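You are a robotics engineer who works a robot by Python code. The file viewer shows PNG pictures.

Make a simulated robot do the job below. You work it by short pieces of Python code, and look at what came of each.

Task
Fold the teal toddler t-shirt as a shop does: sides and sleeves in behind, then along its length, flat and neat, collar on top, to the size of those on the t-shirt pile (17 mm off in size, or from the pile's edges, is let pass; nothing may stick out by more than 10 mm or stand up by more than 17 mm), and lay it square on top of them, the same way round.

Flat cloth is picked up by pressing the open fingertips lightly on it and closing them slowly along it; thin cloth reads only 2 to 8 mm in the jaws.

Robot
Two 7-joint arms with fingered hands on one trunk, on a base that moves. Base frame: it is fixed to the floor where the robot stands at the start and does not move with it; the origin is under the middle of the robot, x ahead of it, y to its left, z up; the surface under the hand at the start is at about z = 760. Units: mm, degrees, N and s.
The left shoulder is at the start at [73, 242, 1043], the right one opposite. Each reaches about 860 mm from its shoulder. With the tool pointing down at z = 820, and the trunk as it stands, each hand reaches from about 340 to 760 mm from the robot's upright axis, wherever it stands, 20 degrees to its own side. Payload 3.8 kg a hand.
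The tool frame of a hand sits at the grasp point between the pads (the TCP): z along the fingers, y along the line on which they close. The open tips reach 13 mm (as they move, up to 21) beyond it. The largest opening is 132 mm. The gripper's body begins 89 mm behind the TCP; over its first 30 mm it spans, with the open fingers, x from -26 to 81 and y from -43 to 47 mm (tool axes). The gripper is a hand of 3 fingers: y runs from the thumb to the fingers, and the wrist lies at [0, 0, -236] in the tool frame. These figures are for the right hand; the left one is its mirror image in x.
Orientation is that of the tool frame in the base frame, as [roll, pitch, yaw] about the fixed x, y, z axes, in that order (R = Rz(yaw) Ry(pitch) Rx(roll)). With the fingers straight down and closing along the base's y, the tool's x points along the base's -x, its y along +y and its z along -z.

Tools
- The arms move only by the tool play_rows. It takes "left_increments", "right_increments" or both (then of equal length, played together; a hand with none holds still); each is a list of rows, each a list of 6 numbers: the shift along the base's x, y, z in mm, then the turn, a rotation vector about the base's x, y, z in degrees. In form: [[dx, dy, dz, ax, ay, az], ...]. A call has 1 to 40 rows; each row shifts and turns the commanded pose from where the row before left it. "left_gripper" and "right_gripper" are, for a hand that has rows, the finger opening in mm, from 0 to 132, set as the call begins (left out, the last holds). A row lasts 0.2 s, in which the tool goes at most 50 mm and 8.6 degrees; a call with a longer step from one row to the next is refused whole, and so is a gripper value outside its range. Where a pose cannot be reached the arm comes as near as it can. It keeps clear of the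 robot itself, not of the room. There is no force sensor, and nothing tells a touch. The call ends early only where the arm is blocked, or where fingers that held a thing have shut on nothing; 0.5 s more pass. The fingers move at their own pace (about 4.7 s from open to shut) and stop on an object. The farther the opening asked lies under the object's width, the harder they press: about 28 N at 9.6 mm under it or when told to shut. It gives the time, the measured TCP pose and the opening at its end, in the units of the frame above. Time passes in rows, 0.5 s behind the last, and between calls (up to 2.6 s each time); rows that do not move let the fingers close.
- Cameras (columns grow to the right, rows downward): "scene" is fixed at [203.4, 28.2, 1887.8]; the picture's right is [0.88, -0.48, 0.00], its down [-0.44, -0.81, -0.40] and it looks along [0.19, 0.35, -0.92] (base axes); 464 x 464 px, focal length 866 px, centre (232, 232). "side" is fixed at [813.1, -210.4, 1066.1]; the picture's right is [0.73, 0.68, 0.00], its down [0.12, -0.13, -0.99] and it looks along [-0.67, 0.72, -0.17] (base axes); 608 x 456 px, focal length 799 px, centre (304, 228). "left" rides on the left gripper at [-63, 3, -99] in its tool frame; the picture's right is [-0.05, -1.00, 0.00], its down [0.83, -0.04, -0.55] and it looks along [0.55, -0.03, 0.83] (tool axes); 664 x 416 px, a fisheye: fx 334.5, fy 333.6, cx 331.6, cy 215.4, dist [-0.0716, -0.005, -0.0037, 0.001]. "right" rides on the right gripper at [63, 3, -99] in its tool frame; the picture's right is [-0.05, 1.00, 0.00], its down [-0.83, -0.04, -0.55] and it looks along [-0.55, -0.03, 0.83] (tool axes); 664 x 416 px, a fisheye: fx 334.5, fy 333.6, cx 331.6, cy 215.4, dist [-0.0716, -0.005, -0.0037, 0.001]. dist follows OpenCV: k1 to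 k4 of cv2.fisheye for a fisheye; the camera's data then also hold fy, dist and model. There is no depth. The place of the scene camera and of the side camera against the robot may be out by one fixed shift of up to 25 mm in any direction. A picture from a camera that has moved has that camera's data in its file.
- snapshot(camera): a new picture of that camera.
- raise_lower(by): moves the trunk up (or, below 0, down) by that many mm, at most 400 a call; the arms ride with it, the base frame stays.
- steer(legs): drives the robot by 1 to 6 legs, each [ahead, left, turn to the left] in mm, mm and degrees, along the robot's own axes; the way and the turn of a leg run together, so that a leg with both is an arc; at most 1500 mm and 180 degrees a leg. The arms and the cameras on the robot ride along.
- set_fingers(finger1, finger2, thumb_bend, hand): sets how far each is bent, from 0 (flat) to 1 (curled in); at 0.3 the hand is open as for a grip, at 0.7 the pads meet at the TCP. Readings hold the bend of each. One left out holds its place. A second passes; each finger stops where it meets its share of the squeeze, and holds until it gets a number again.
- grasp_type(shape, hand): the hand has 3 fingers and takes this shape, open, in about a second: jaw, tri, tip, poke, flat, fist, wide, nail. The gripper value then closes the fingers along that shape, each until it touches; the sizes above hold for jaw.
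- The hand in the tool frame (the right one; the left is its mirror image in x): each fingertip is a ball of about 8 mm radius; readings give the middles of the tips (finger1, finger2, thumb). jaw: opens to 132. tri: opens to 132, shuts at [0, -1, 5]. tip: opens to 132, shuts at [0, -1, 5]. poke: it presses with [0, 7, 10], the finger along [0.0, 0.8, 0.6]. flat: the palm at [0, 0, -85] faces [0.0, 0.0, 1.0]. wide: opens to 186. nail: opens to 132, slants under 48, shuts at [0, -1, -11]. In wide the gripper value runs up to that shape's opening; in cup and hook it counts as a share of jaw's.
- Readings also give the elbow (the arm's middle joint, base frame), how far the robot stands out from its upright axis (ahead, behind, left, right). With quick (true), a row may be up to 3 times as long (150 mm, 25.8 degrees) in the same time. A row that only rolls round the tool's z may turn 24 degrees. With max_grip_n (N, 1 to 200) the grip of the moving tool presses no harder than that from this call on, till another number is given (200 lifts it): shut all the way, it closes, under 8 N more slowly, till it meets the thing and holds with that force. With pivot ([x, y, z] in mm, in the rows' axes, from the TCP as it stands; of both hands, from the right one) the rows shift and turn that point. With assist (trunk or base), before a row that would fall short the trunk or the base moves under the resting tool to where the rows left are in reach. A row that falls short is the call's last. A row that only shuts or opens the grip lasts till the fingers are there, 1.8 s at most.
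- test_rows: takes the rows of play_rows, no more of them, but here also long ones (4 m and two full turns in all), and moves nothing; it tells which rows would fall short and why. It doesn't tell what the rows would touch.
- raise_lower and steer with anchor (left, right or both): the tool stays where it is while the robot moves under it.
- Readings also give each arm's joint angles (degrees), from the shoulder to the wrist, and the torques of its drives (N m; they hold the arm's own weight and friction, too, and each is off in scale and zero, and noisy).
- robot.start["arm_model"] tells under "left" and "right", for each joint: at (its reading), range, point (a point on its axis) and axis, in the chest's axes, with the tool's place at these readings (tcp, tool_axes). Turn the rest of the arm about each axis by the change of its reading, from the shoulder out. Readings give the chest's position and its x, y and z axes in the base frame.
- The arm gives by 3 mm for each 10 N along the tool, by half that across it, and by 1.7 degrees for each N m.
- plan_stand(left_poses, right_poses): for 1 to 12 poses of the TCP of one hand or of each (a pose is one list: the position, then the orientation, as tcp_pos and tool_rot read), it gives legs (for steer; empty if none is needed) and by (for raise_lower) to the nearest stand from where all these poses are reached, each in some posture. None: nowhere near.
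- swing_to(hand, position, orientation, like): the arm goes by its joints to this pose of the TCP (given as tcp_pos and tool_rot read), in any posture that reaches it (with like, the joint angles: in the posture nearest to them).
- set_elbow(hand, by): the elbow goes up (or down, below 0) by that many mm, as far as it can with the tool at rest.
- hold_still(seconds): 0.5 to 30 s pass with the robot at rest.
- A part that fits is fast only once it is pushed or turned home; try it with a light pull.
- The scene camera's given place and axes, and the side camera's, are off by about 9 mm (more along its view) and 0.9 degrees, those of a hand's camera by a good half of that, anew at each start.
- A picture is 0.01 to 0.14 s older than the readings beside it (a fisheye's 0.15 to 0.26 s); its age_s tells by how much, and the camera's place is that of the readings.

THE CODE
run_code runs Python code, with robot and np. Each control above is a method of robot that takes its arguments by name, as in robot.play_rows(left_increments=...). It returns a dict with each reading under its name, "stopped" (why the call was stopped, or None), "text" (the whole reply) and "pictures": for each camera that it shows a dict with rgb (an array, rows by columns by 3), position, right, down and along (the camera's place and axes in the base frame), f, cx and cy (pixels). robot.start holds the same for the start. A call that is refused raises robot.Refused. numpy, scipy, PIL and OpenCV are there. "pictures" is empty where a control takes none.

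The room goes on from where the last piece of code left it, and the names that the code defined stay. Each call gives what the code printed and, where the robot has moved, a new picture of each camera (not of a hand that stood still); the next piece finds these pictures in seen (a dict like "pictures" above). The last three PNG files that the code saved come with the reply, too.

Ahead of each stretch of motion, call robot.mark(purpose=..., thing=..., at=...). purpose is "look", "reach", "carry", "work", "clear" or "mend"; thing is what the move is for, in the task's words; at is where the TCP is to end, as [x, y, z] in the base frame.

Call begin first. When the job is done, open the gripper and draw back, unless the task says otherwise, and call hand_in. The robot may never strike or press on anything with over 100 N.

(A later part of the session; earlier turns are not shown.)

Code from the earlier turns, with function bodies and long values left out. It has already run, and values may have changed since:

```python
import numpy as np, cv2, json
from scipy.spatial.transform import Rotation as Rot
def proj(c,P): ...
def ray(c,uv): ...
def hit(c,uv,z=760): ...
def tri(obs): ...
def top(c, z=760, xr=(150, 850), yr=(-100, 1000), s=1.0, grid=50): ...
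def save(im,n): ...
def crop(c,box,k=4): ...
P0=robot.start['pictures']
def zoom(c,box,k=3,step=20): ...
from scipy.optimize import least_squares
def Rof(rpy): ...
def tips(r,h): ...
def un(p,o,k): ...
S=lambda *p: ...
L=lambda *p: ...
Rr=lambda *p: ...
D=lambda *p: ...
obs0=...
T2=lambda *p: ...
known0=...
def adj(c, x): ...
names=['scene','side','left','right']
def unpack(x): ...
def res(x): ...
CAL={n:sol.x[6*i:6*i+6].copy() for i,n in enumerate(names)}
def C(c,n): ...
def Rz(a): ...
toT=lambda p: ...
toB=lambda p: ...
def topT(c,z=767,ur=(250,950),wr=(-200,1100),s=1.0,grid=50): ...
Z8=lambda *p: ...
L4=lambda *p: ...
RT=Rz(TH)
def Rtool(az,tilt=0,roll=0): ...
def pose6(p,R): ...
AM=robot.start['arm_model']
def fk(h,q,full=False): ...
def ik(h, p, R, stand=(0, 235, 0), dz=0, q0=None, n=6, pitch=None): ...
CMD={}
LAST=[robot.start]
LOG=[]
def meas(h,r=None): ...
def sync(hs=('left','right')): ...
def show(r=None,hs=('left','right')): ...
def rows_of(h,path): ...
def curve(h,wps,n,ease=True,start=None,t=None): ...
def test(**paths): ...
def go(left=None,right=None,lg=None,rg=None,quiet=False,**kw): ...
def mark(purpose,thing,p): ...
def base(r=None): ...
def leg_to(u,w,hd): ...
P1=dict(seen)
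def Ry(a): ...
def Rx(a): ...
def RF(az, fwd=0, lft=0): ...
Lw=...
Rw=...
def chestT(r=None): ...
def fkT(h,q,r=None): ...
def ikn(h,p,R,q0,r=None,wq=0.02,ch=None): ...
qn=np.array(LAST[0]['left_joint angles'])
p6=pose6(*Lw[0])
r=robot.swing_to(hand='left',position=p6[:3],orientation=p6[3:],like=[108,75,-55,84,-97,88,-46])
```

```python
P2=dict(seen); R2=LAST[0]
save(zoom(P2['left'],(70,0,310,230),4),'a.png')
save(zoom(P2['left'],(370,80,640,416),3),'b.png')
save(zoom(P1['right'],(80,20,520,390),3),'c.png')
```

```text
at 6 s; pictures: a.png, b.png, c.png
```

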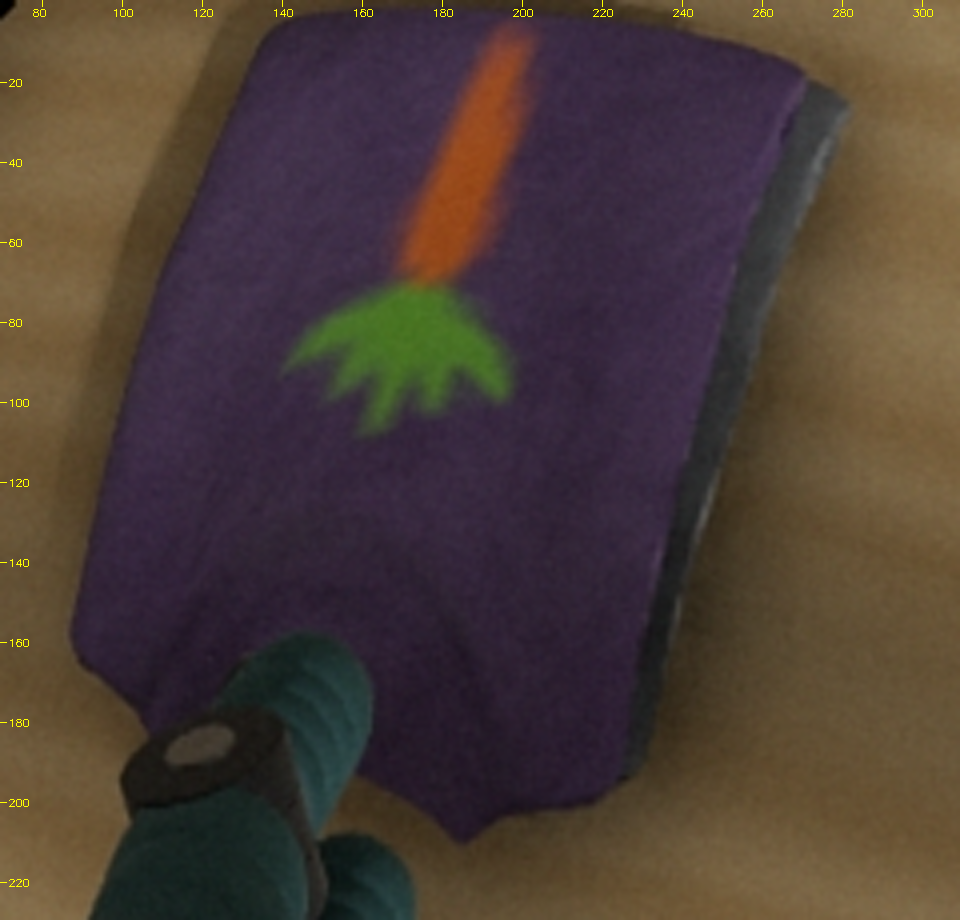

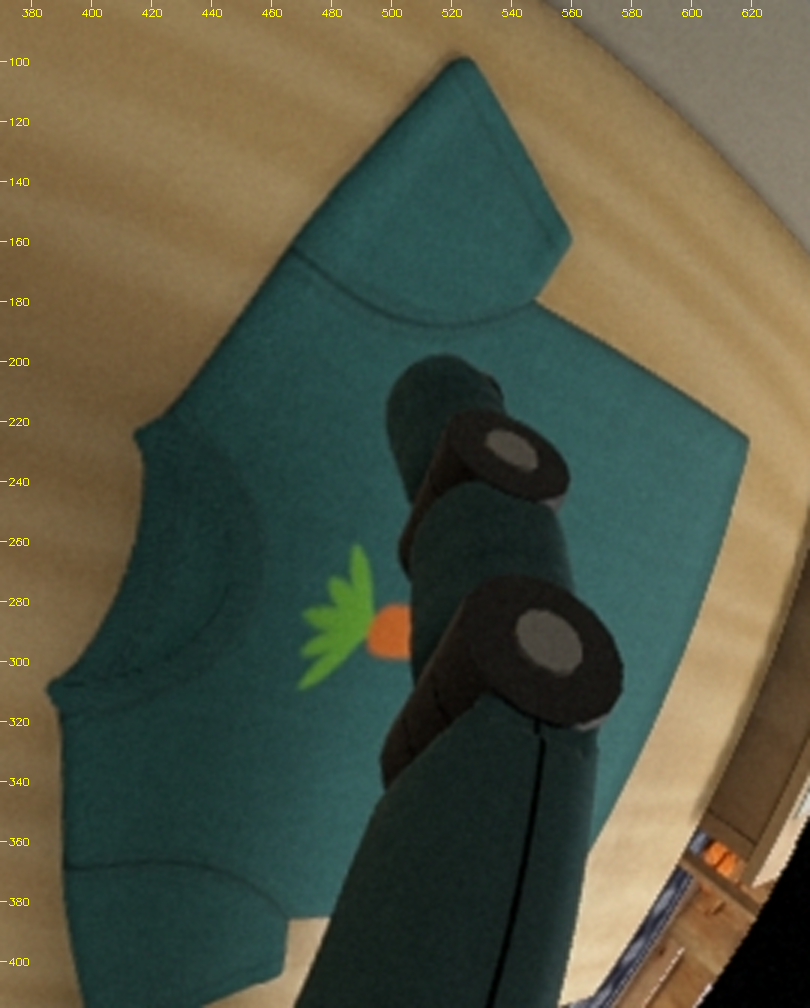

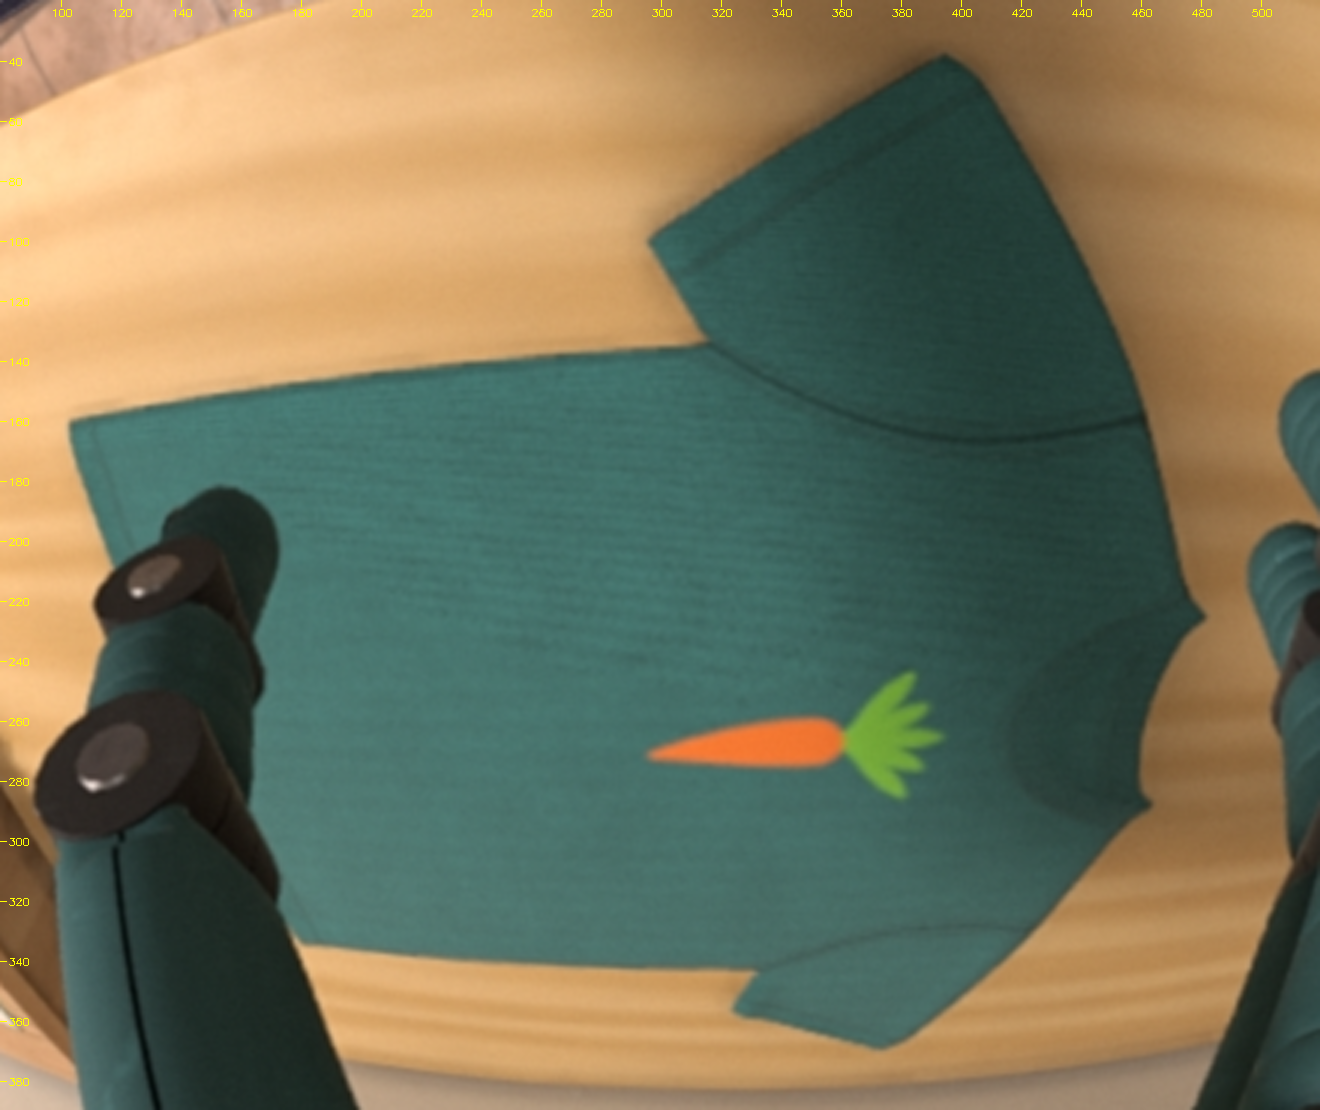

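```python
VIEWS={'scene':(P0['scene'],'scene'),'side':(P0['side'],'side'),'left':(P0['left'],'left'),'right':(P0['right'],'right'),'l2':(P2['left'],'left'),'r1':(P1['right'],'right')}
OBS={k:dict(v) for k,v in obs0.items()}
A4=lambda *p:un(p,(70,0),4); B3=lambda *p:un(p,(370,80),3); C3=lambda *p:un(p,(80,20),3)
for k,uv in {'slFup':B3(465,56),'slFlo':B3(573,239),'pitF':B3(536,300),'hemF':B3(750,440),'colF':B3(133,433),'colN':B3(45,689),'leafF':B3(356,544),'leafN':B3(298,689),'seamN':B3(64,867),'pitN':B3(288,919),'slNlo':B3(283,974)}.items(): OBS[k]['l2']=uv
for k,uv in {'hemN':C3(68,423),'pitN':C3(710,343),'slNlo':C3(647,241),'slNup':C3(945,53),'seamN':C3(1144,417),'colN':C3(1207,617),'colF':C3(1154,804),'carrot':C3(646,756),'leafN':C3(914,672),'leafF':C3(906,799),'pitF':C3(757,970),'slFlo':C3(732,1011),'slFup':C3(883,1050)}.items(): OBS[k]['r1']=uv
FREE={'pcolR':{'side':Z8(594,419),'left':L4(290,605),'l2':A4(464,843)},'pcolL':{'side':Z8(636,299),'left':L4(193,689)},'pshL':{'side':Z8(800,235),'left':L4(135,680),'l2':A4(73,652)},
 'pleafR':{'left':L4(170,400),'l2':A4(508,403)},'pleafL':{'left':L4(113,472),'l2':A4(281,374)},'pbase':{'left':L4(128,389),'l2':A4(430,283)}}
KNOWN=[(n,p,uv,h or n) for n,p,uv,h in known0]
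def bundle():
    hv=[v for v in VIEWS if VIEWS[v][1] in('left','right')]; ks=list(OBS); fs=list(FREE)
    def unp(x):
        cal={n:x[6*i:6*i+6] for i,n in enumerate(names)}; o=24
        off={v:x[o+6*i:o+6*i+6] for i,v in enumerate(hv)}; o+=6*len(hv)
        z=x[o];o+=1
        pts={k:np.array([x[o+2*i],x[o+2*i+1],z-(3 if k.startswith('tab') else 0)]) for i,k in enumerate(ks)}; o+=2*len(ks)
        pts.update({k:x[o+3*i:o+3*i+3] for i,k in enumerate(fs)})
        cams={}
        for v,(c,n) in VIEWS.items():
            c=adj(c,cal[n])
            if v in off:
                Rq=Rot.from_rotvec(np.radians(off[v][3:])).as_matrix()
                c['position']=c['position']+off[v][:3]
                for a in('right','down','along'): c[a]=Rq@c[a]
            cams[v]=c
        return cal,off,z,pts,cams
    def f(x):
        cal,off,z,pts,cams=unp(x); r=[]
        for k,o in OBS.items():
            for v,uv in o.items(): r+=list((proj(cams[v],pts[k])-uv)/0.7)
        for k,o in FREE.items():
            for v,uv in o.items(): r+=list((proj(cams[v],pts[k])-uv)/1.2)
        for n,p,uv,h in KNOWN:
            r+=list(((proj(adj(VIEWS[n][0],cal[n]),p) if n==h else proj(cams[n],p+off[h][:3]))-uv)/1.5)
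        for i,n in enumerate(names): r+=list(cal[n][:3]/(14 if i<2 else 4))+list(cal[n][3:]/(0.7 if i<2 else 0.5))
        for v in hv: r+=list(off[v][:3]/2.5)+list(off[v][3:]/0.3)
        r.append((z-763)/6); return np.array(r)
    x0=np.r_[np.concatenate([CAL[n] for n in names]),np.zeros(6*len(hv)),767,np.concatenate([hit(C(*VIEWS[list(OBS[k])[0]]),list(OBS[k].values())[0],767)[:2] for k in ks]),np.concatenate([tri([(C(*VIEWS[v]),uv) for v,uv in FREE[k].items()])[0] for k in fs])]
    s=least_squares(f,x0); cal,off,z,pts,cams=unp(s.x); cov=np.linalg.inv(s.jac.T@s.jac); iz=24+6*len(hv)
    print('cost',s.cost,'n',len(s.fun)-len(s.x),'z',z,cov[iz,iz]**.5)
    for n in names: print(n,cal[n].round(2))
    for v in hv: print(v,toT(off[v][:3]).round(1),off[v][3:].round(2))
    for k in pts: print(k,toT(pts[k]).round(1),max(np.linalg.norm(proj(cams[v],pts[k])-uv) for v,uv in {**OBS,**FREE}[k].items()).round(1))
    return cal,off,z,pts,cams
cal,off,zc,pts,cams=bundle(); CAL.update({k:v.copy() for k,v in cal.items()})
save(topT(cams['l2'],800,(550,880),(600,920),3,25),'a.png')
```

```text
cost 45.43770315600983 n 136 z 766.1398350769026 1.832031513015882
scene [ 0.57 -9.24 -8.39  0.42 -0.18 -0.45]
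side [  6.9  -14.72   2.68   0.1    0.07  -0.09]
left [ 0.36 -3.39  2.37  0.07 -0.76  0.13]
right [ 0.42  2.23  1.24 -0.1  -0.46 -0.73]
left [ 1.8  2.6 -0.7] [0.19 0.23 0.15]
right [-2.1 -0.4 -0.4] [-0.06 -0.06  0.07]
l2 [ 1.4 -2.1 -1. ] [ 0.36  0.03 -0.16]
r1 [-1.5 -0.4  0.8] [-0.11  0.02  0.04]
hemN [424.4  25.6 766.1] 0.5
hemF [753.   25.4 766.1] 0.6
pitF [755.7 285.8 766.1] 0.9
slFlo [793.4 270.2 766.1] 1.0
slFup [847.8 359.1 766.1] 1.6
colF [643.4 472.2 766.1] 1.1
colN [536.6 472.3 766.1] 0.3
slNup [331.8 360.4 766.1] 0.9
slNlo [387.8 270.7 766.1] 1.4
pitN [423.6 286.4 766.1] 1.2
carrot [595.4 249.  766.1] 0.6
leafN [555.5 354.5 766.1] 0.5
leafF [624.3 354.5 766.1] 0.8
seamN [450.7 430.3 766.1] 0.7
tabNR [ 293.6 -169.6  763.1] 0.1
pcolR [598.6 711.8 794.2] 1.1
pcolL [596.5 810.5 794.9] 1.1
pshL [621.4 845.1 803.5] 1.1
pleafR [707.1 726.2 804.2] 0.2
pleafL [705.4 797.5 798.2] 1.7
pbase [733.3 759.4 802.2] 0.8
at 6 s; pictures: a.png
```

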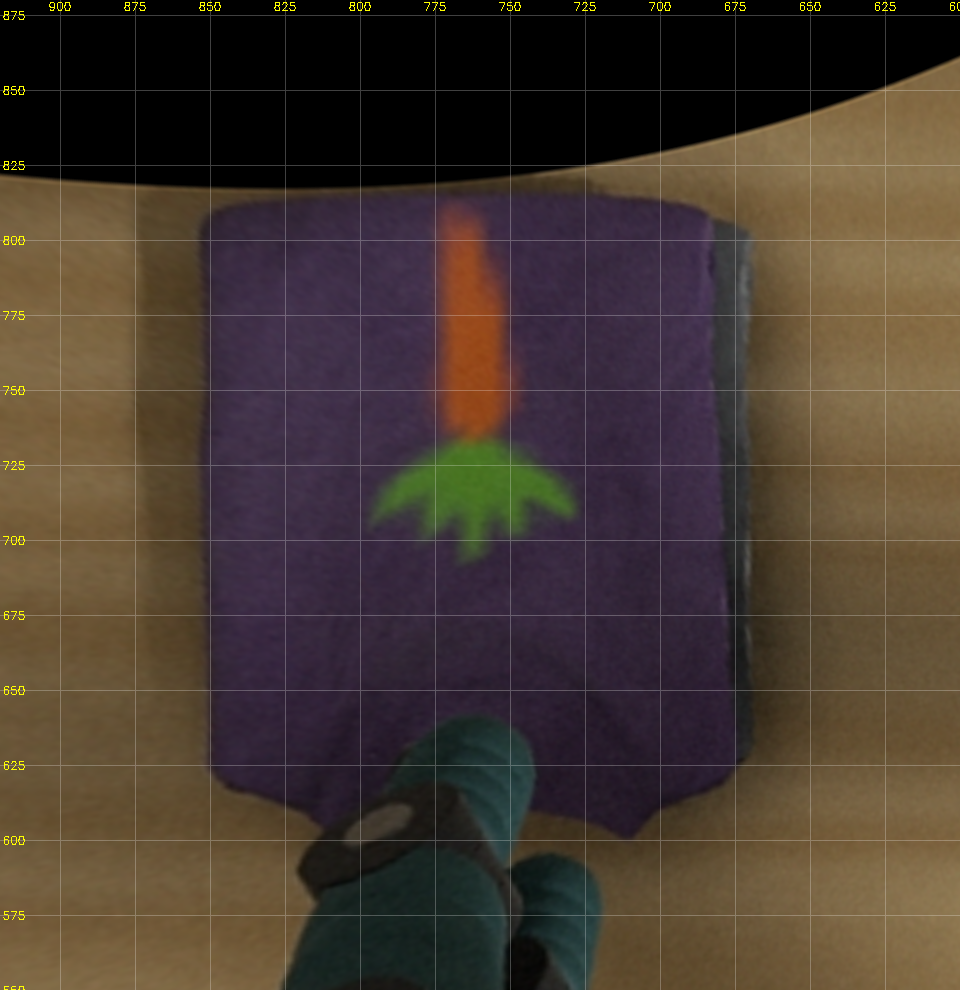

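```python
sync(['right'])
pl=curve('left',[((679,470,900),RF(160,6)),((680,425,812),RF(180))],13)
pr=curve('right',[((590,130,900),RF(32)),((679,47,812),RF(0))],17)
pl=curve('left',[((679,470,900),RF(160,6)),((680,425,812),RF(180))],17)
t=test(left=pl,right=pr)
if 'fall short' not in t['text']:
    mark('reach','teal toddler t-shirt',(680,425,812))
    go(pl,pr,40,40)
```

```text
every row is in reach
left fingertips at the last pose, as now bent (base frame): [[420.0, 618.0, 807.0], [428.0, 595.0, 807.0], [564.0, 658.0, 808.0]]
right fingertips at the last pose, as now bent (base frame): [[688.0, 312.0, 807.0], [696.0, 290.0, 807.0], [552.0, 250.0, 808.0]]
t 10.0 stopped None
  left [679.7 425.2 812.1] err [-0.3  0.2  0.1] [ 0.1 -0.2 -0.2] w 40.7 q [105.0, 43.0, -60.0, 54.0, -101.0, 94.0, 32.0] tips [[-12.1, 27.2, 4.6], [11.4, 26.7, 5.1], [0.0, -28.6, 3.6]]
  right [679.1  46.9 811.9] err [ 0.1 -0.1 -0.1] [ 0.1  0.  -0. ] w 39.2 q [112.0, 47.0, -78.0, 55.0, 93.0, -87.0, 33.0] tips [[12.2, 27.9, 4.9], [-11.5, 28.3, 5.6], [0.1, -28.7, 3.7]]
at 10 s; pictures: scene, right, left, side
```

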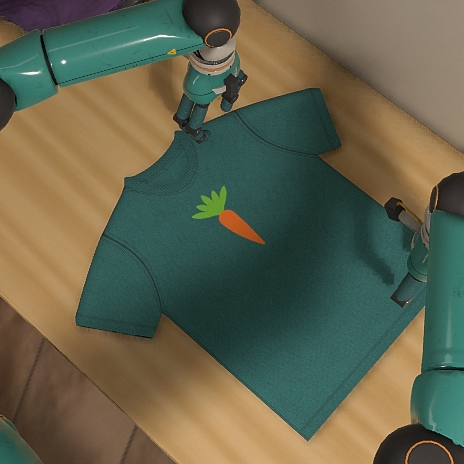

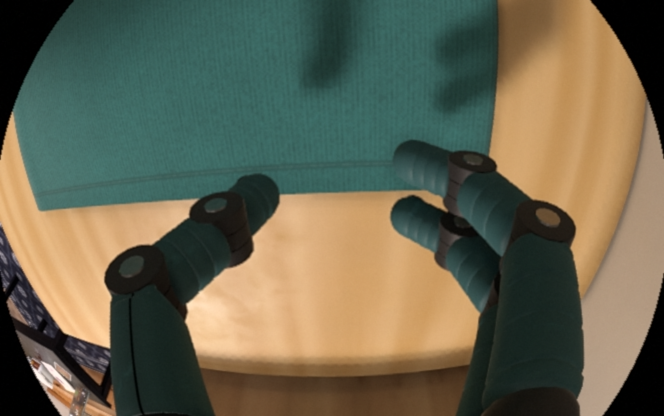

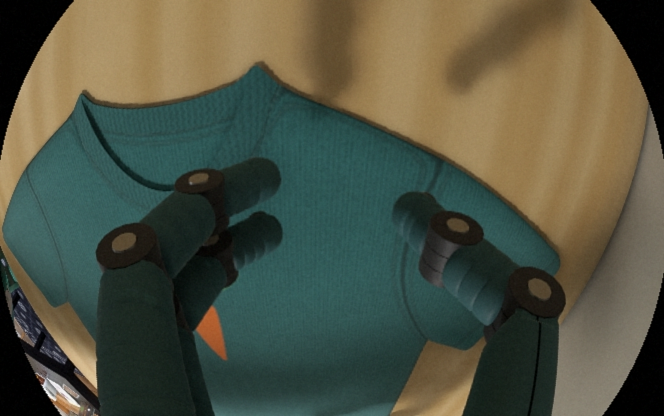

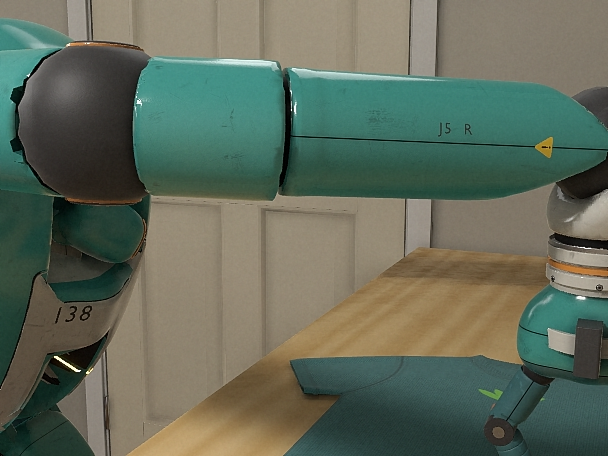

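```python
P3=dict(seen); R3=LAST[0]
save(zoom(P3['left'],(0,30,600,400),2),'a.png')
save(zoom(P3['right'],(0,0,600,300),2),'b.png')
save(zoom(P3['left'],(50,40,330,220),4),'c.png')
```

```text
at 10 s; pictures: a.png, b.png, c.png
```

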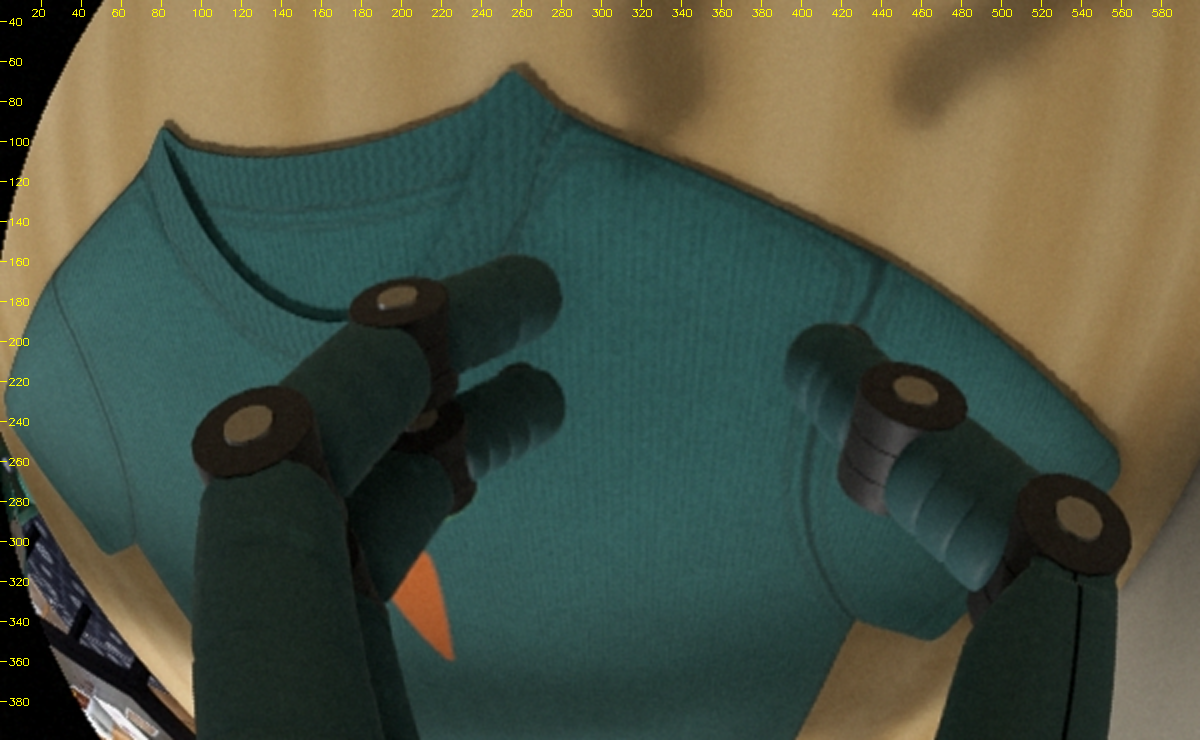

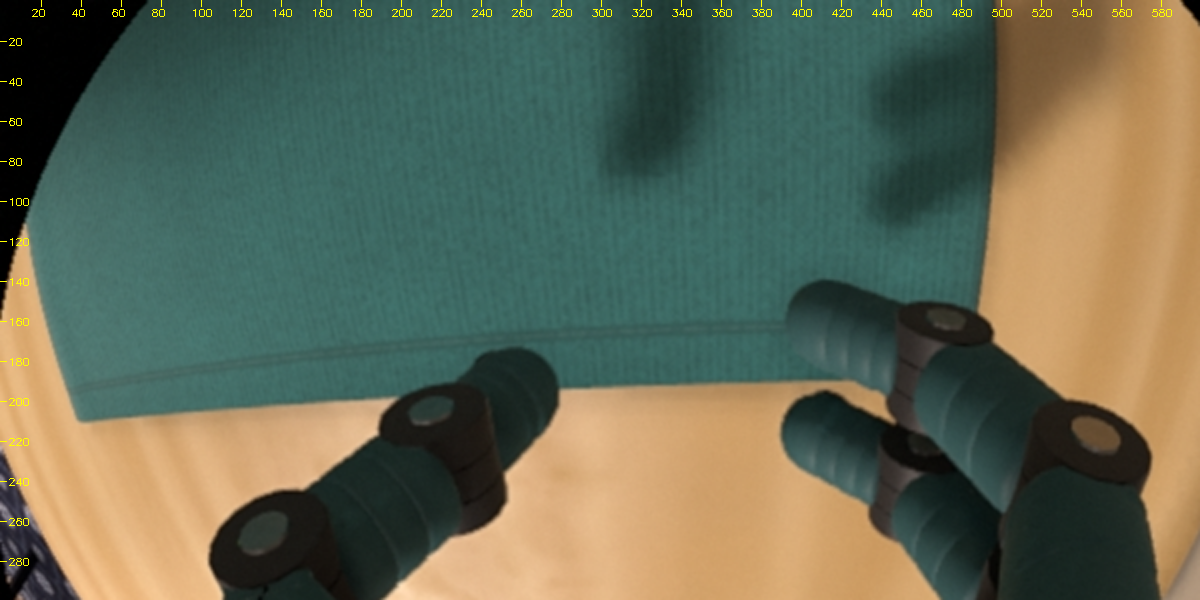

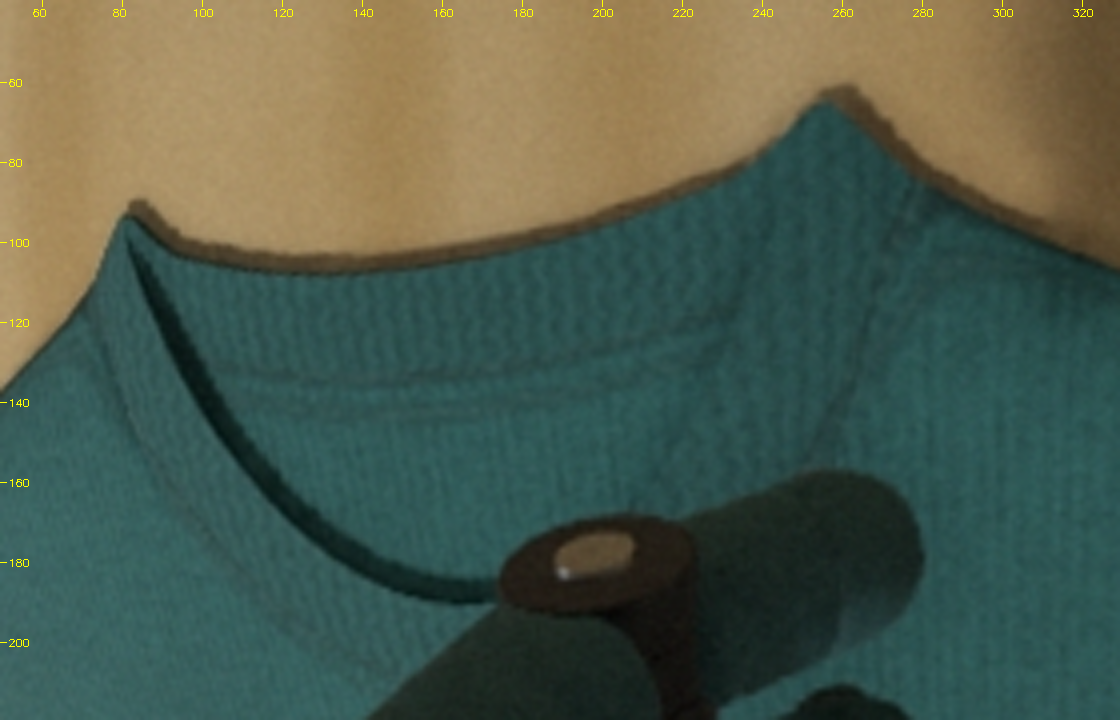

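```python
VIEWS['l3']=(P3['left'],'left'); VIEWS['r3']=(P3['right'],'right')
A2=lambda *p:un(p,(0,30),2); B2=lambda *p:un(p,(0,0),2); C4=lambda *p:un(p,(50,40),4)
for k,uv in {'colF':C4(825,100),'colN':C4(127,213),'carrot':A2(453,660),'pitF':A2(856,620),'slFlo':A2(933,641),'pitN':A2(136,543),'slNlo':A2(109,556),'seamN':A2(52,279)}.items(): OBS[k]['l3']=uv
OBS['seamF']={'l3':A2(886,260),'l2':B3(293,247),'r1':C3(1032,931),'scene':S(581,281)}
OBS['hemN']['r3']=B2(79,421); OBS['hemN']['scene']=(308,441)
tl=tips(R3,'left'); tr=tips(R3,'right')
KNOWN2=[('l3',tl[0],A2(521,296)),('l3',tl[1],A2(528,403)),('l3',tl[2],A2(824,362)),('r3',tr[0],B2(826,320)),('r3',tr[1],B2(819,430)),('r3',tr[2],B2(520,387))]
for v,p,uv in KNOWN2: print(v,(proj(C(*VIEWS[v]),p)-uv).round(1)); KNOWN.append((v,p,uv,v))
cal0=dict(CAL)
class Cal(dict):
    pass
import inspect
def bundle():
    hv=[v for v in VIEWS if VIEWS[v][1] in('left','right')]; ks=list(OBS); fs=list(FREE)
    def unp(x):
        cal={n:x[6*i:6*i+6] for i,n in enumerate(names)}; o=24
        off={v:x[o+6*i:o+6*i+6] for i,v in enumerate(hv)}; o+=6*len(hv)
        z=x[o];o+=1
        pts={k:np.array([x[o+2*i],x[o+2*i+1],z-(3 if k.startswith('tab') else 0)]) for i,k in enumerate(ks)}; o+=2*len(ks)
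        pts.update({k:x[o+3*i:o+3*i+3] for i,k in enumerate(fs)})
        cams={}
        for v,(c,n) in VIEWS.items():
            c=adj(c,cal[n])
            if v in off:
                Rq=Rot.from_rotvec(np.radians(off[v][3:])).as_matrix()
                c['position']=c['position']+off[v][:3]
                for a in('right','down','along'): c[a]=Rq@c[a]
            cams[v]=c
        return cal,off,z,pts,cams
    def f(x):
        cal,off,z,pts,cams=unp(x); r=[]
        for k,o in OBS.items():
            for v,uv in o.items(): r+=list((proj(cams[v],pts[k])-uv)/0.7)
        for k,o in FREE.items():
            for v,uv in o.items(): r+=list((proj(cams[v],pts[k])-uv)/1.2)
        for n,p,uv,h in KNOWN:
            r+=list(((proj(adj(VIEWS[n][0],cal[VIEWS[n][1]]),p) if n==h else proj(cams[n],p+off[h][:3]))-uv)/1.5)
        for i,n in enumerate(names): r+=list(cal[n][:3]/(14 if i<2 else 4))+list(cal[n][3:]/(0.7 if i<2 else 0.5))
        for v in hv: r+=list(off[v][:3]/2.5)+list(off[v][3:]/0.3)
        r.append((z-763)/6); return np.array(r)
    x0=np.r_[np.concatenate([CAL[n] for n in names]),np.zeros(6*len(hv)),767,np.concatenate([hit(C(*VIEWS[list(OBS[k])[0]]),list(OBS[k].values())[0],767)[:2] for k in ks]),np.concatenate([tri([(C(*VIEWS[v]),uv) for v,uv in FREE[k].items()])[0] for k in fs])]
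    s=least_squares(f,x0); cal,off,z,pts,cams=unp(s.x); cov=np.linalg.inv(s.jac.T@s.jac); iz=24+6*len(hv)
    print('cost',s.cost,'n',len(s.fun)-len(s.x),'z',z,cov[iz,iz]**.5)
    for n in names: print(n,cal[n].round(2))
    for v in hv: print(v,toT(off[v][:3]).round(1),off[v][3:].round(2))
    for k in pts: print(k,toT(pts[k]).round(1),max(np.linalg.norm(proj(cams[v],pts[k])-uv) for v,uv in {**OBS,**FREE}[k].items()).round(1))
    return cal,off,z,pts,cams
cal,off,zc,pts,cams=bundle(); CAL.update({k:v.copy() for k,v in cal.items()})
for z in (762,766,770): print(z,[toT(hit(C(P3['right'],'right'),uv,z)).round(1) for uv in [B2(79,421),B2(980,300),B2(997,60),B2(700,383),B2(27,220)]])
def force(h,r,r0):
    cp,Rc=chestT(r); _,_,J,_=fk(h,r[h+'_joint angles'],True)
    dt=np.array(r[h+'_joint torques'])-np.array(r0[h+'_joint torques'])
    Jv=(Rc@J[:3])/1000
    return -np.linalg.lstsq(Jv.T,dt,rcond=None)[0], dt
```

```text
l3 [0.1 0.1]
l3 [2.5 1.1]
l3 [5.2 4.8]
r3 [-2.3 -1. ]
r3 [-2.4 -0.7]
r3 [-5.7  2.4]
cost 89.06571982904248 n 174 z 765.510542470889 1.4563824732523385
scene [ -2.71  -7.16 -12.3    0.51   0.04  -0.48]
side [  7.42 -14.78  -0.33   0.06   0.02  -0.1 ]
left [ 0.78 -2.16  1.65  0.44 -0.65  0.27]
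right [-0.64  2.45  0.29 -0.08 -0.43 -0.8 ]
left [ 2.1  2.8 -0.8] [0.28 0.36 0.24]
right [-1.5 -2.  -0.5] [-0.07 -0.1   0.02]
l2 [ 2.1 -1.1 -1.5] [0.27 0.25 0.01]
r1 [-1.1 -0.2  0.3] [-0.13  0.    0.02]
l3 [-0.1 -1.3 -0.8] [ 0.55 -0.08 -0.09]
r3 [-1.6  1.5  1.9] [-0.05  0.18 -0.13]
hemN [424.7  23.2 765.5] 0.7
hemF [755.1  23.4 765.5] 0.7
pitF [757.  285.3 765.5] 1.2
slFlo [795.8 268.2 765.5] 1.8
slFup [850.  358.5 765.5] 1.4
colF [644.3 471.7 765.5] 1.4
colN [537.6 471.9 765.5] 1.0
slNup [331.9 359.5 765.5] 1.0
slNlo [388.  269.5 765.5] 1.8
pitN [424.  285.6 765.5] 1.3
carrot [596.3 248.  765.5] 0.6
leafN [556.3 353.8 765.5] 0.5
leafF [625.2 353.9 765.5] 0.8
seamN [451.  429.4 765.5] 1.0
tabNR [ 293.4 -172.9  762.5] 0.1
seamF [731.5 429.5 765.5] 2.3
pcolR [599.  712.2 793.4] 1.0
pcolL [597.  810.4 794.3] 1.1
pshL [621.7 845.9 802.6] 1.2
pleafR [707.7 727.  803.3] 0.3
pleafL [705.9 798.8 797. ] 1.9
pbase [734.  760.5 801.1] 0.7
762 [array([426.3,  20.6, 762. ]), array([760.5,  44.9, 762. ]), array([760.2, 110.5, 762. ]), array([685.5,  21. , 762. ]), array([427.9, 116.2, 762. ])]
766 [array([433.1,  22.9, 766. ]), array([758.5,  46.5, 766. ]), array([758.1, 110.4, 766. ]), array([685.4,  23.3, 766. ]), array([434.6, 115.9, 766. ])]
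770 [array([439.9,  25.2, 770. ]), array([756.4,  48.1, 770. ]), array([756.1, 110.3, 770. ]), array([685.3,  25.5, 770. ]), array([441.4, 115.7, 770. ])]
at 10 s; pictures: none, as the robot has not moved
```

```python
mark('reach','teal toddler t-shirt',(681,425,776))
ra=go(curve('left',[((681,425,783),RF(180))],4),curve('right',[((681,47,782),RF(0))],4))
rb=go(curve('left',[((681,425,777),RF(180))],2,False),curve('right',[((681,47,775),RF(0))],2,False))
for h in('left','right'):
    print(h,[np.round(v,1) for v in force(h,ra,R3)],[np.round(v,1) for v in force(h,rb,ra)],rb[h+'_bend'],ra[h+'_bend'])
```

```text
t 11.2 stopped None
  left [680.8 425.3 782.7] err [-0.2  0.3 -0.3] [ 0.1 -0.2 -0.1] w 40.7 q [103.0, 42.0, -61.0, 53.0, -102.0, 91.0, 31.0] tips [[-12.1, 27.2, 4.6], [11.4, 26.7, 5.1], [0.0, -28.6, 3.6]]
  right [681.3  47.  782.3] err [0.3 0.  0.3] [-0.   0.   0.1] w 39.2 q [110.0, 45.0, -80.0, 53.0, 94.0, -83.0, 32.0] tips [[12.2, 27.9, 4.9], [-11.5, 28.3, 5.6], [0.1, -28.7, 3.7]]
t 11.9 stopped None
  left [680.7 425.2 777.8] err [-0.3  0.2  0.8] [ 0.1 -0.2 -0.1] w 40.7 q [102.0, 42.0, -61.0, 52.0, -102.0, 91.0, 31.0] tips [[-12.1, 27.2, 4.6], [11.4, 26.7, 5.1], [0.0, -28.6, 3.6]]
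  right [680.8  46.4 775.2] err [-0.2 -0.6  0.2] [ 0.  0. -0.] w 39.2 q [109.0, 45.0, -80.0, 53.0, 93.0, -83.0, 32.0] tips [[12.2, 27.9, 4.9], [-11.5, 28.3, 5.6], [0.1, -28.7, 3.7]]
left [array([ 0.1,  0.9, -0.3]), array([ 0.4, -0.7,  0.2,  0.2,  0. ,  0. ,  0. ])] [array([-0.2,  0.2,  2.3]), array([-1.1, -0.6, -0.6, -0.5, -0. ,  0.1,  0. ])] [0.58, 0.59, 0.58] [0.58, 0.58, 0.58]
right [array([ 0.9,  0.9, -0.3]), array([-0.6,  1. ,  0.2,  0.5, -0. ,  0.1,  0. ])] [array([-1.1, -0.8,  1.8]), array([-0.5, -0.9, -0.1, -0.3, -0. ,  0. , -0. ])] [0.58, 0.58, 0.58] [0.58, 0.58, 0.58]
at 12 s; pictures: scene, right, left, side
```

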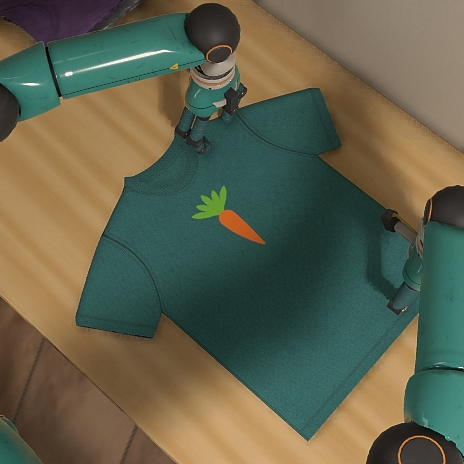

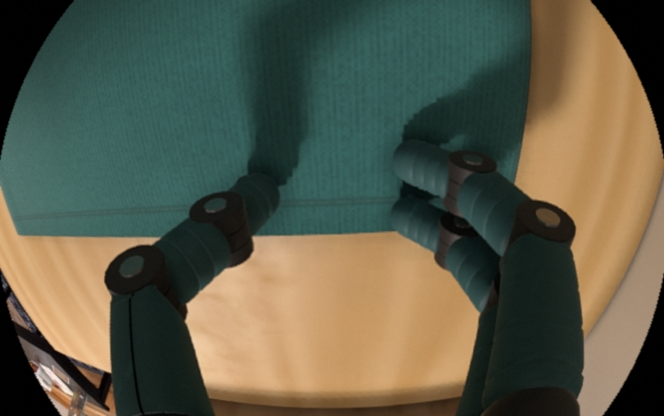

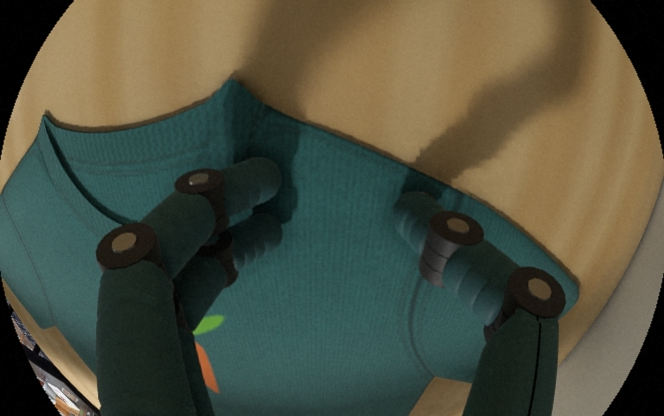

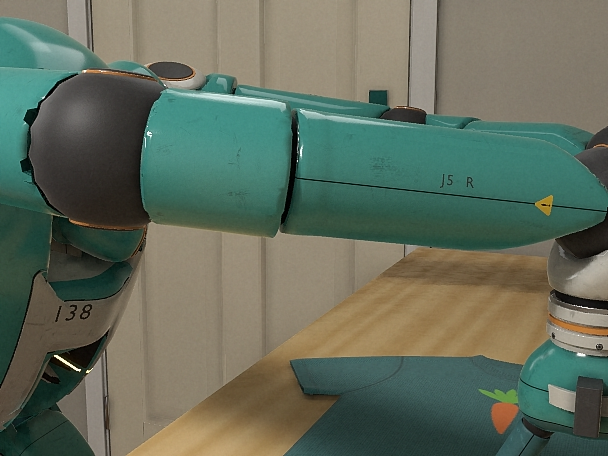

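```python
rc=go(curve('left',[((681,425,775),RF(180))],1,False),curve('right',[((681,47,773),RF(0))],1,False))
for h in('left','right'):
    print(h,[np.round(v,1) for v in force(h,rc,ra)],rc[h+'_bend'])
```

```text
t 12.4 stopped None
  left [680.7 425.1 777.6] err [-0.3  0.1  2.6] [-0.  -0.2 -0.1] w 40.1 q [102.0, 42.0, -61.0, 52.0, -102.0, 91.0, 31.0] tips [[-12.1, 27.2, 4.6], [11.4, 26.7, 5.1], [0.0, -28.6, 3.6]]
  right [681.1  46.8 774.3] err [ 0.1 -0.2  1.3] [ 0.  -0.1 -0. ] w 39.3 q [109.0, 45.0, -80.0, 53.0, 93.0, -82.0, 32.0] tips [[12.2, 27.9, 4.9], [-11.5, 28.3, 5.6], [0.1, -28.7, 3.7]]
left [array([-0.3,  0.6,  5.8]), array([-3.1, -1.3, -1.3, -0.5,  0.1, -0. , -0. ])] [0.58, 0.59, 0.57]
right [array([ 0.2, -0.2,  2.6]), array([-1.5, -0.6, -0.7,  0.1,  0.1, -0. ,  0. ])] [0.58, 0.58, 0.58]
at 12 s; pictures: scene, side
```

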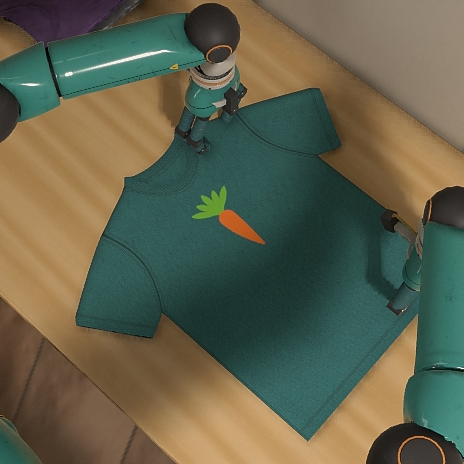

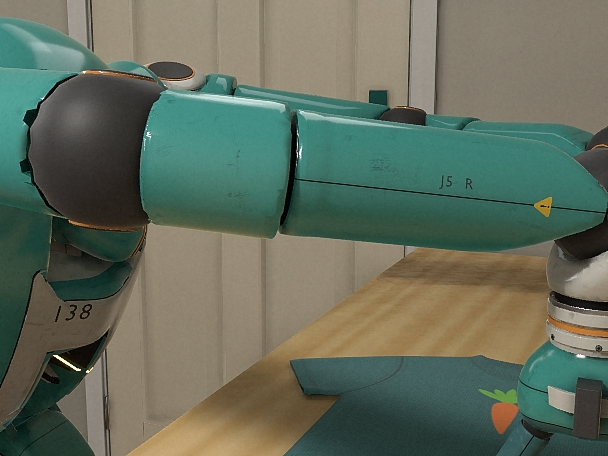

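```python
mark('work','teal toddler t-shirt',(681,425,776))
rd=go([(np.array([681,425,775.]),RF(180))]*9,[(np.array([681,47,772.]),RF(0))]*9,0,0)
for h in('left','right'):
    print(h,[np.round(v,1) for v in force(h,rd,ra)],rd[h+'_bend'])
def snap(*ns): return {n:robot.snapshot(camera=n)['pictures'][n] for n in ns}
P4=snap('left','right')
save(np.vstack([crop(P4['left'],(100,30,560,300),2),crop(P4['right'],(100,30,560,300),2)]),'a.png')
```

```text
t 14.7 stopped None
  left [680.1 424.9 778.7] err [-0.9 -0.1  3.7] [-0.  -0.3 -0.1] w 0.0 q [102.0, 42.0, -61.0, 53.0, -102.0, 91.0, 31.0] tips [[-11.5, 4.6, 5.4], [12.0, 7.8, 5.4], [0.4, -9.6, 4.8]]
  right [680.6  47.  775.3] err [-0.4  0.   3.3] [ 0.1 -0.2 -0. ] w 0.0 q [109.0, 45.0, -80.0, 53.0, 93.0, -82.0, 32.0] tips [[10.9, 6.0, 6.0], [-11.8, 6.1, 6.0], [-0.3, -6.6, 5.9]]
left [array([-1.2, -1.1,  6.4]), array([-3.5, -0.1, -2.1, -0.5, -0.2, -0.3,  0.1])] [0.71, 0.69, 0.7]
right [array([ 0.1, -0.2,  5.2]), array([-2.9, -1.1, -1.4,  0. , -0. , -0.2,  0. ])] [0.7, 0.7, 0.7]
at 15 s; pictures: scene, right, left, side, a.png
```

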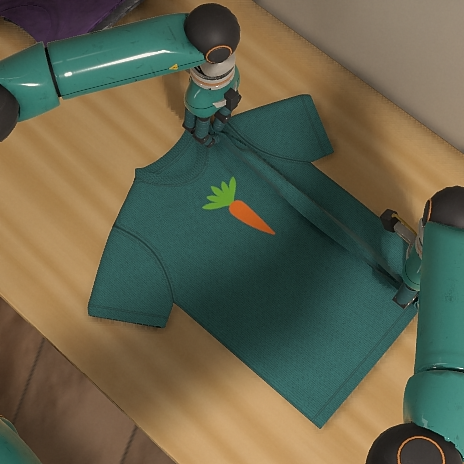

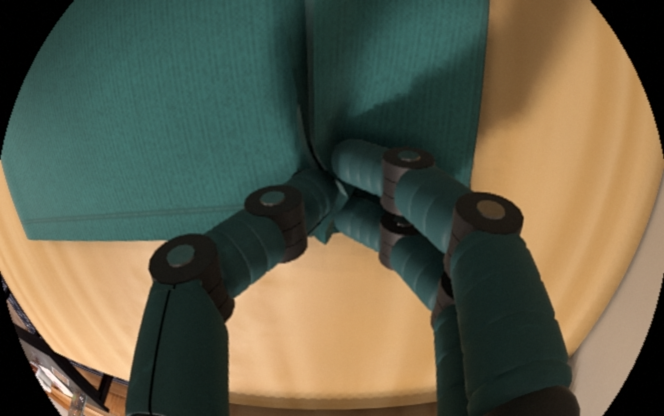

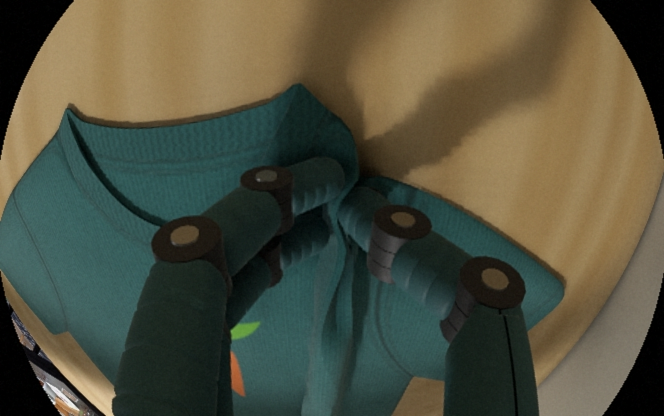

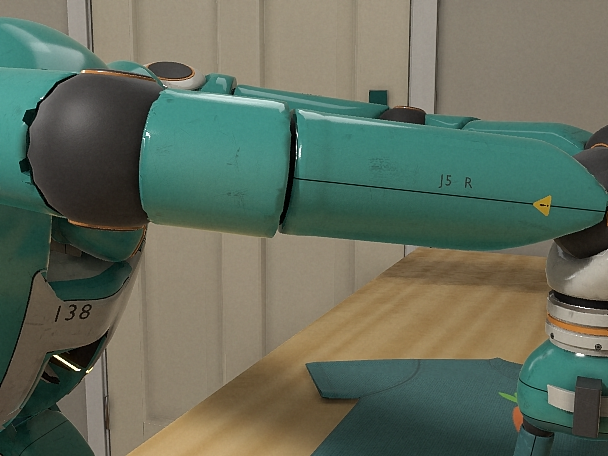

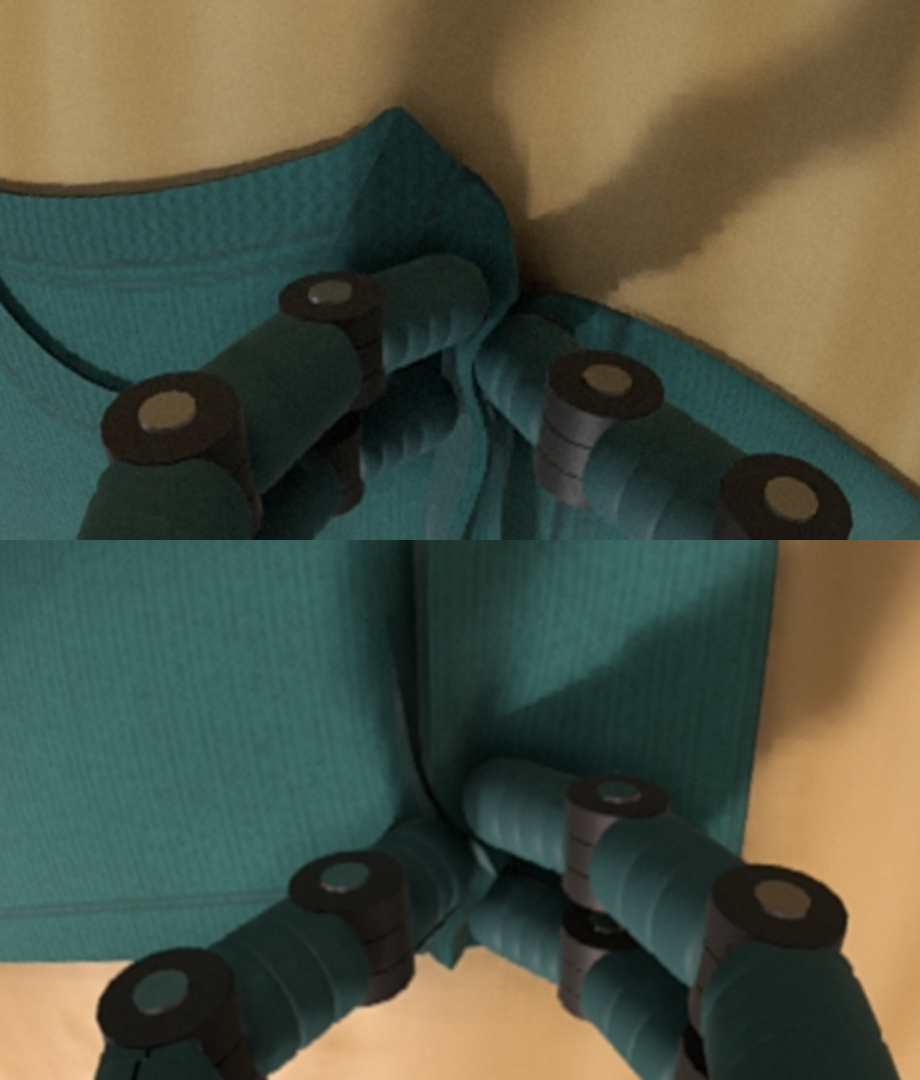

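```python
def pair(wps,wl,wr,n,dl=0,dr=0,azl=180,azr=0,ease=True,t=None):
    pl=curve('left',[((u,wl,z+dl),RF(azl,f)) for u,z,f in wps],n,ease,t=t)
    pr=curve('right',[((u,wr,z+dr),RF(azr,f)) for u,z,f in wps],n,ease,t=t)
    return pl,pr
full=[(690,880,10),(740,1020,30),(795,1135,45),(700,1050,40),(560,905,32),(440,785,22)]
test(left=[((u,425,z),RF(180,f)) for u,z,f in full],right=[((u,47,z),RF(0,f)) for u,z,f in full])
mark('work','teal toddler t-shirt',(795,425,1135))
pl,pr=pair([(683,810,2),(695,890,12)],425,47,8,0,-2)
go(pl,pr)
```

```text
every row is in reach
left fingertips at the last pose, as now bent (base frame): [[263.0, 561.0, 779.0], [270.0, 538.0, 779.0], [277.0, 553.0, 785.0]]
right fingertips at the last pose, as now bent (base frame): [[401.0, 208.0, 782.0], [409.0, 185.0, 782.0], [394.0, 193.0, 779.0]]
t 17.4 stopped None
  left [694.8 424.7 890.5] err [-0.2 -0.3  0.5] [0.1 0.2 0.1] w 0.0 q [108.0, 50.0, -58.0, 67.0, -104.0, 93.0, 39.0] tips [[-12.2, 3.6, 4.9], [12.0, 4.2, 4.4], [0.1, -8.9, 4.0]]
  right [695.4  46.4 888.3] err [ 0.4 -0.6  0.3] [-0. -0.  0.] w 0.0 q [117.0, 54.0, -78.0, 68.0, 90.0, -83.0, 40.0] tips [[12.5, 5.2, 5.9], [-11.8, 6.1, 6.0], [0.2, -5.9, 3.9]]
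at 17 s; pictures: scene, right, left, side
```

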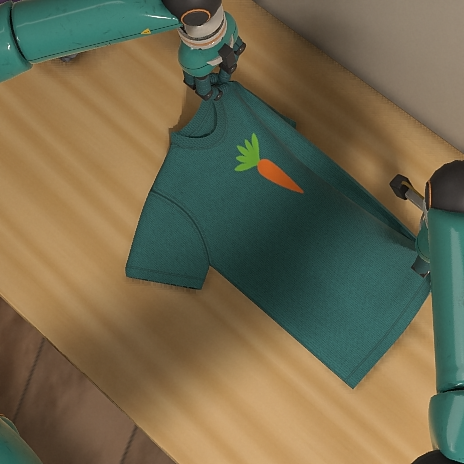

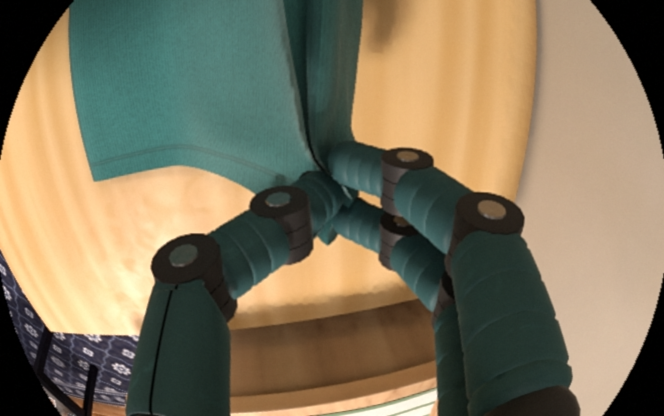

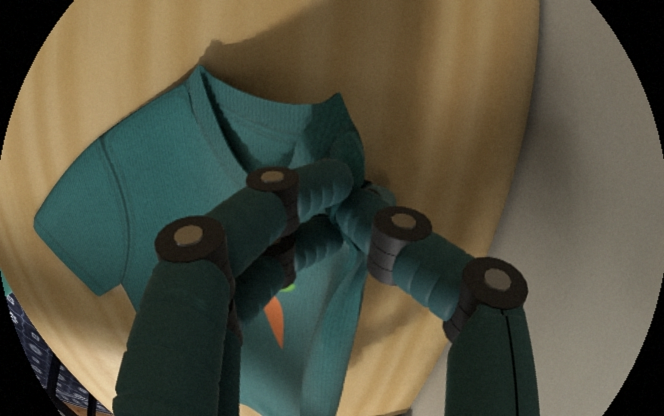

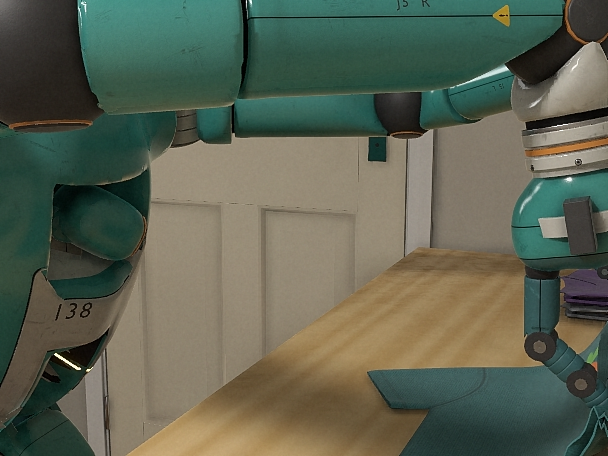

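```python
pl,pr=pair([(745,1020,30),(795,1135,45)],425,47,14,0,-2)
go(pl,pr)
```

```text
t 21.7 stopped None
  left [ 795.3  425.2 1135.4] err [0.3 0.2 0.4] [-0.1 -0.1  0.1] w 0.0 q [128.0, 49.0, -56.0, 55.0, -117.0, 81.0, 32.0] tips [[-12.2, 3.6, 4.9], [12.0, 4.2, 4.4], [0.1, -8.9, 4.0]]
  right [ 795.1   45.4 1132. ] err [ 0.1 -1.6 -1. ] [-0.1 -0.1  0.1] w 0.0 q [135.0, 53.0, -75.0, 56.0, 76.0, -73.0, 35.0] tips [[12.5, 5.2, 5.9], [-11.8, 6.1, 6.0], [0.2, -5.9, 3.9]]
at 22 s; pictures: scene, right, left, side
```

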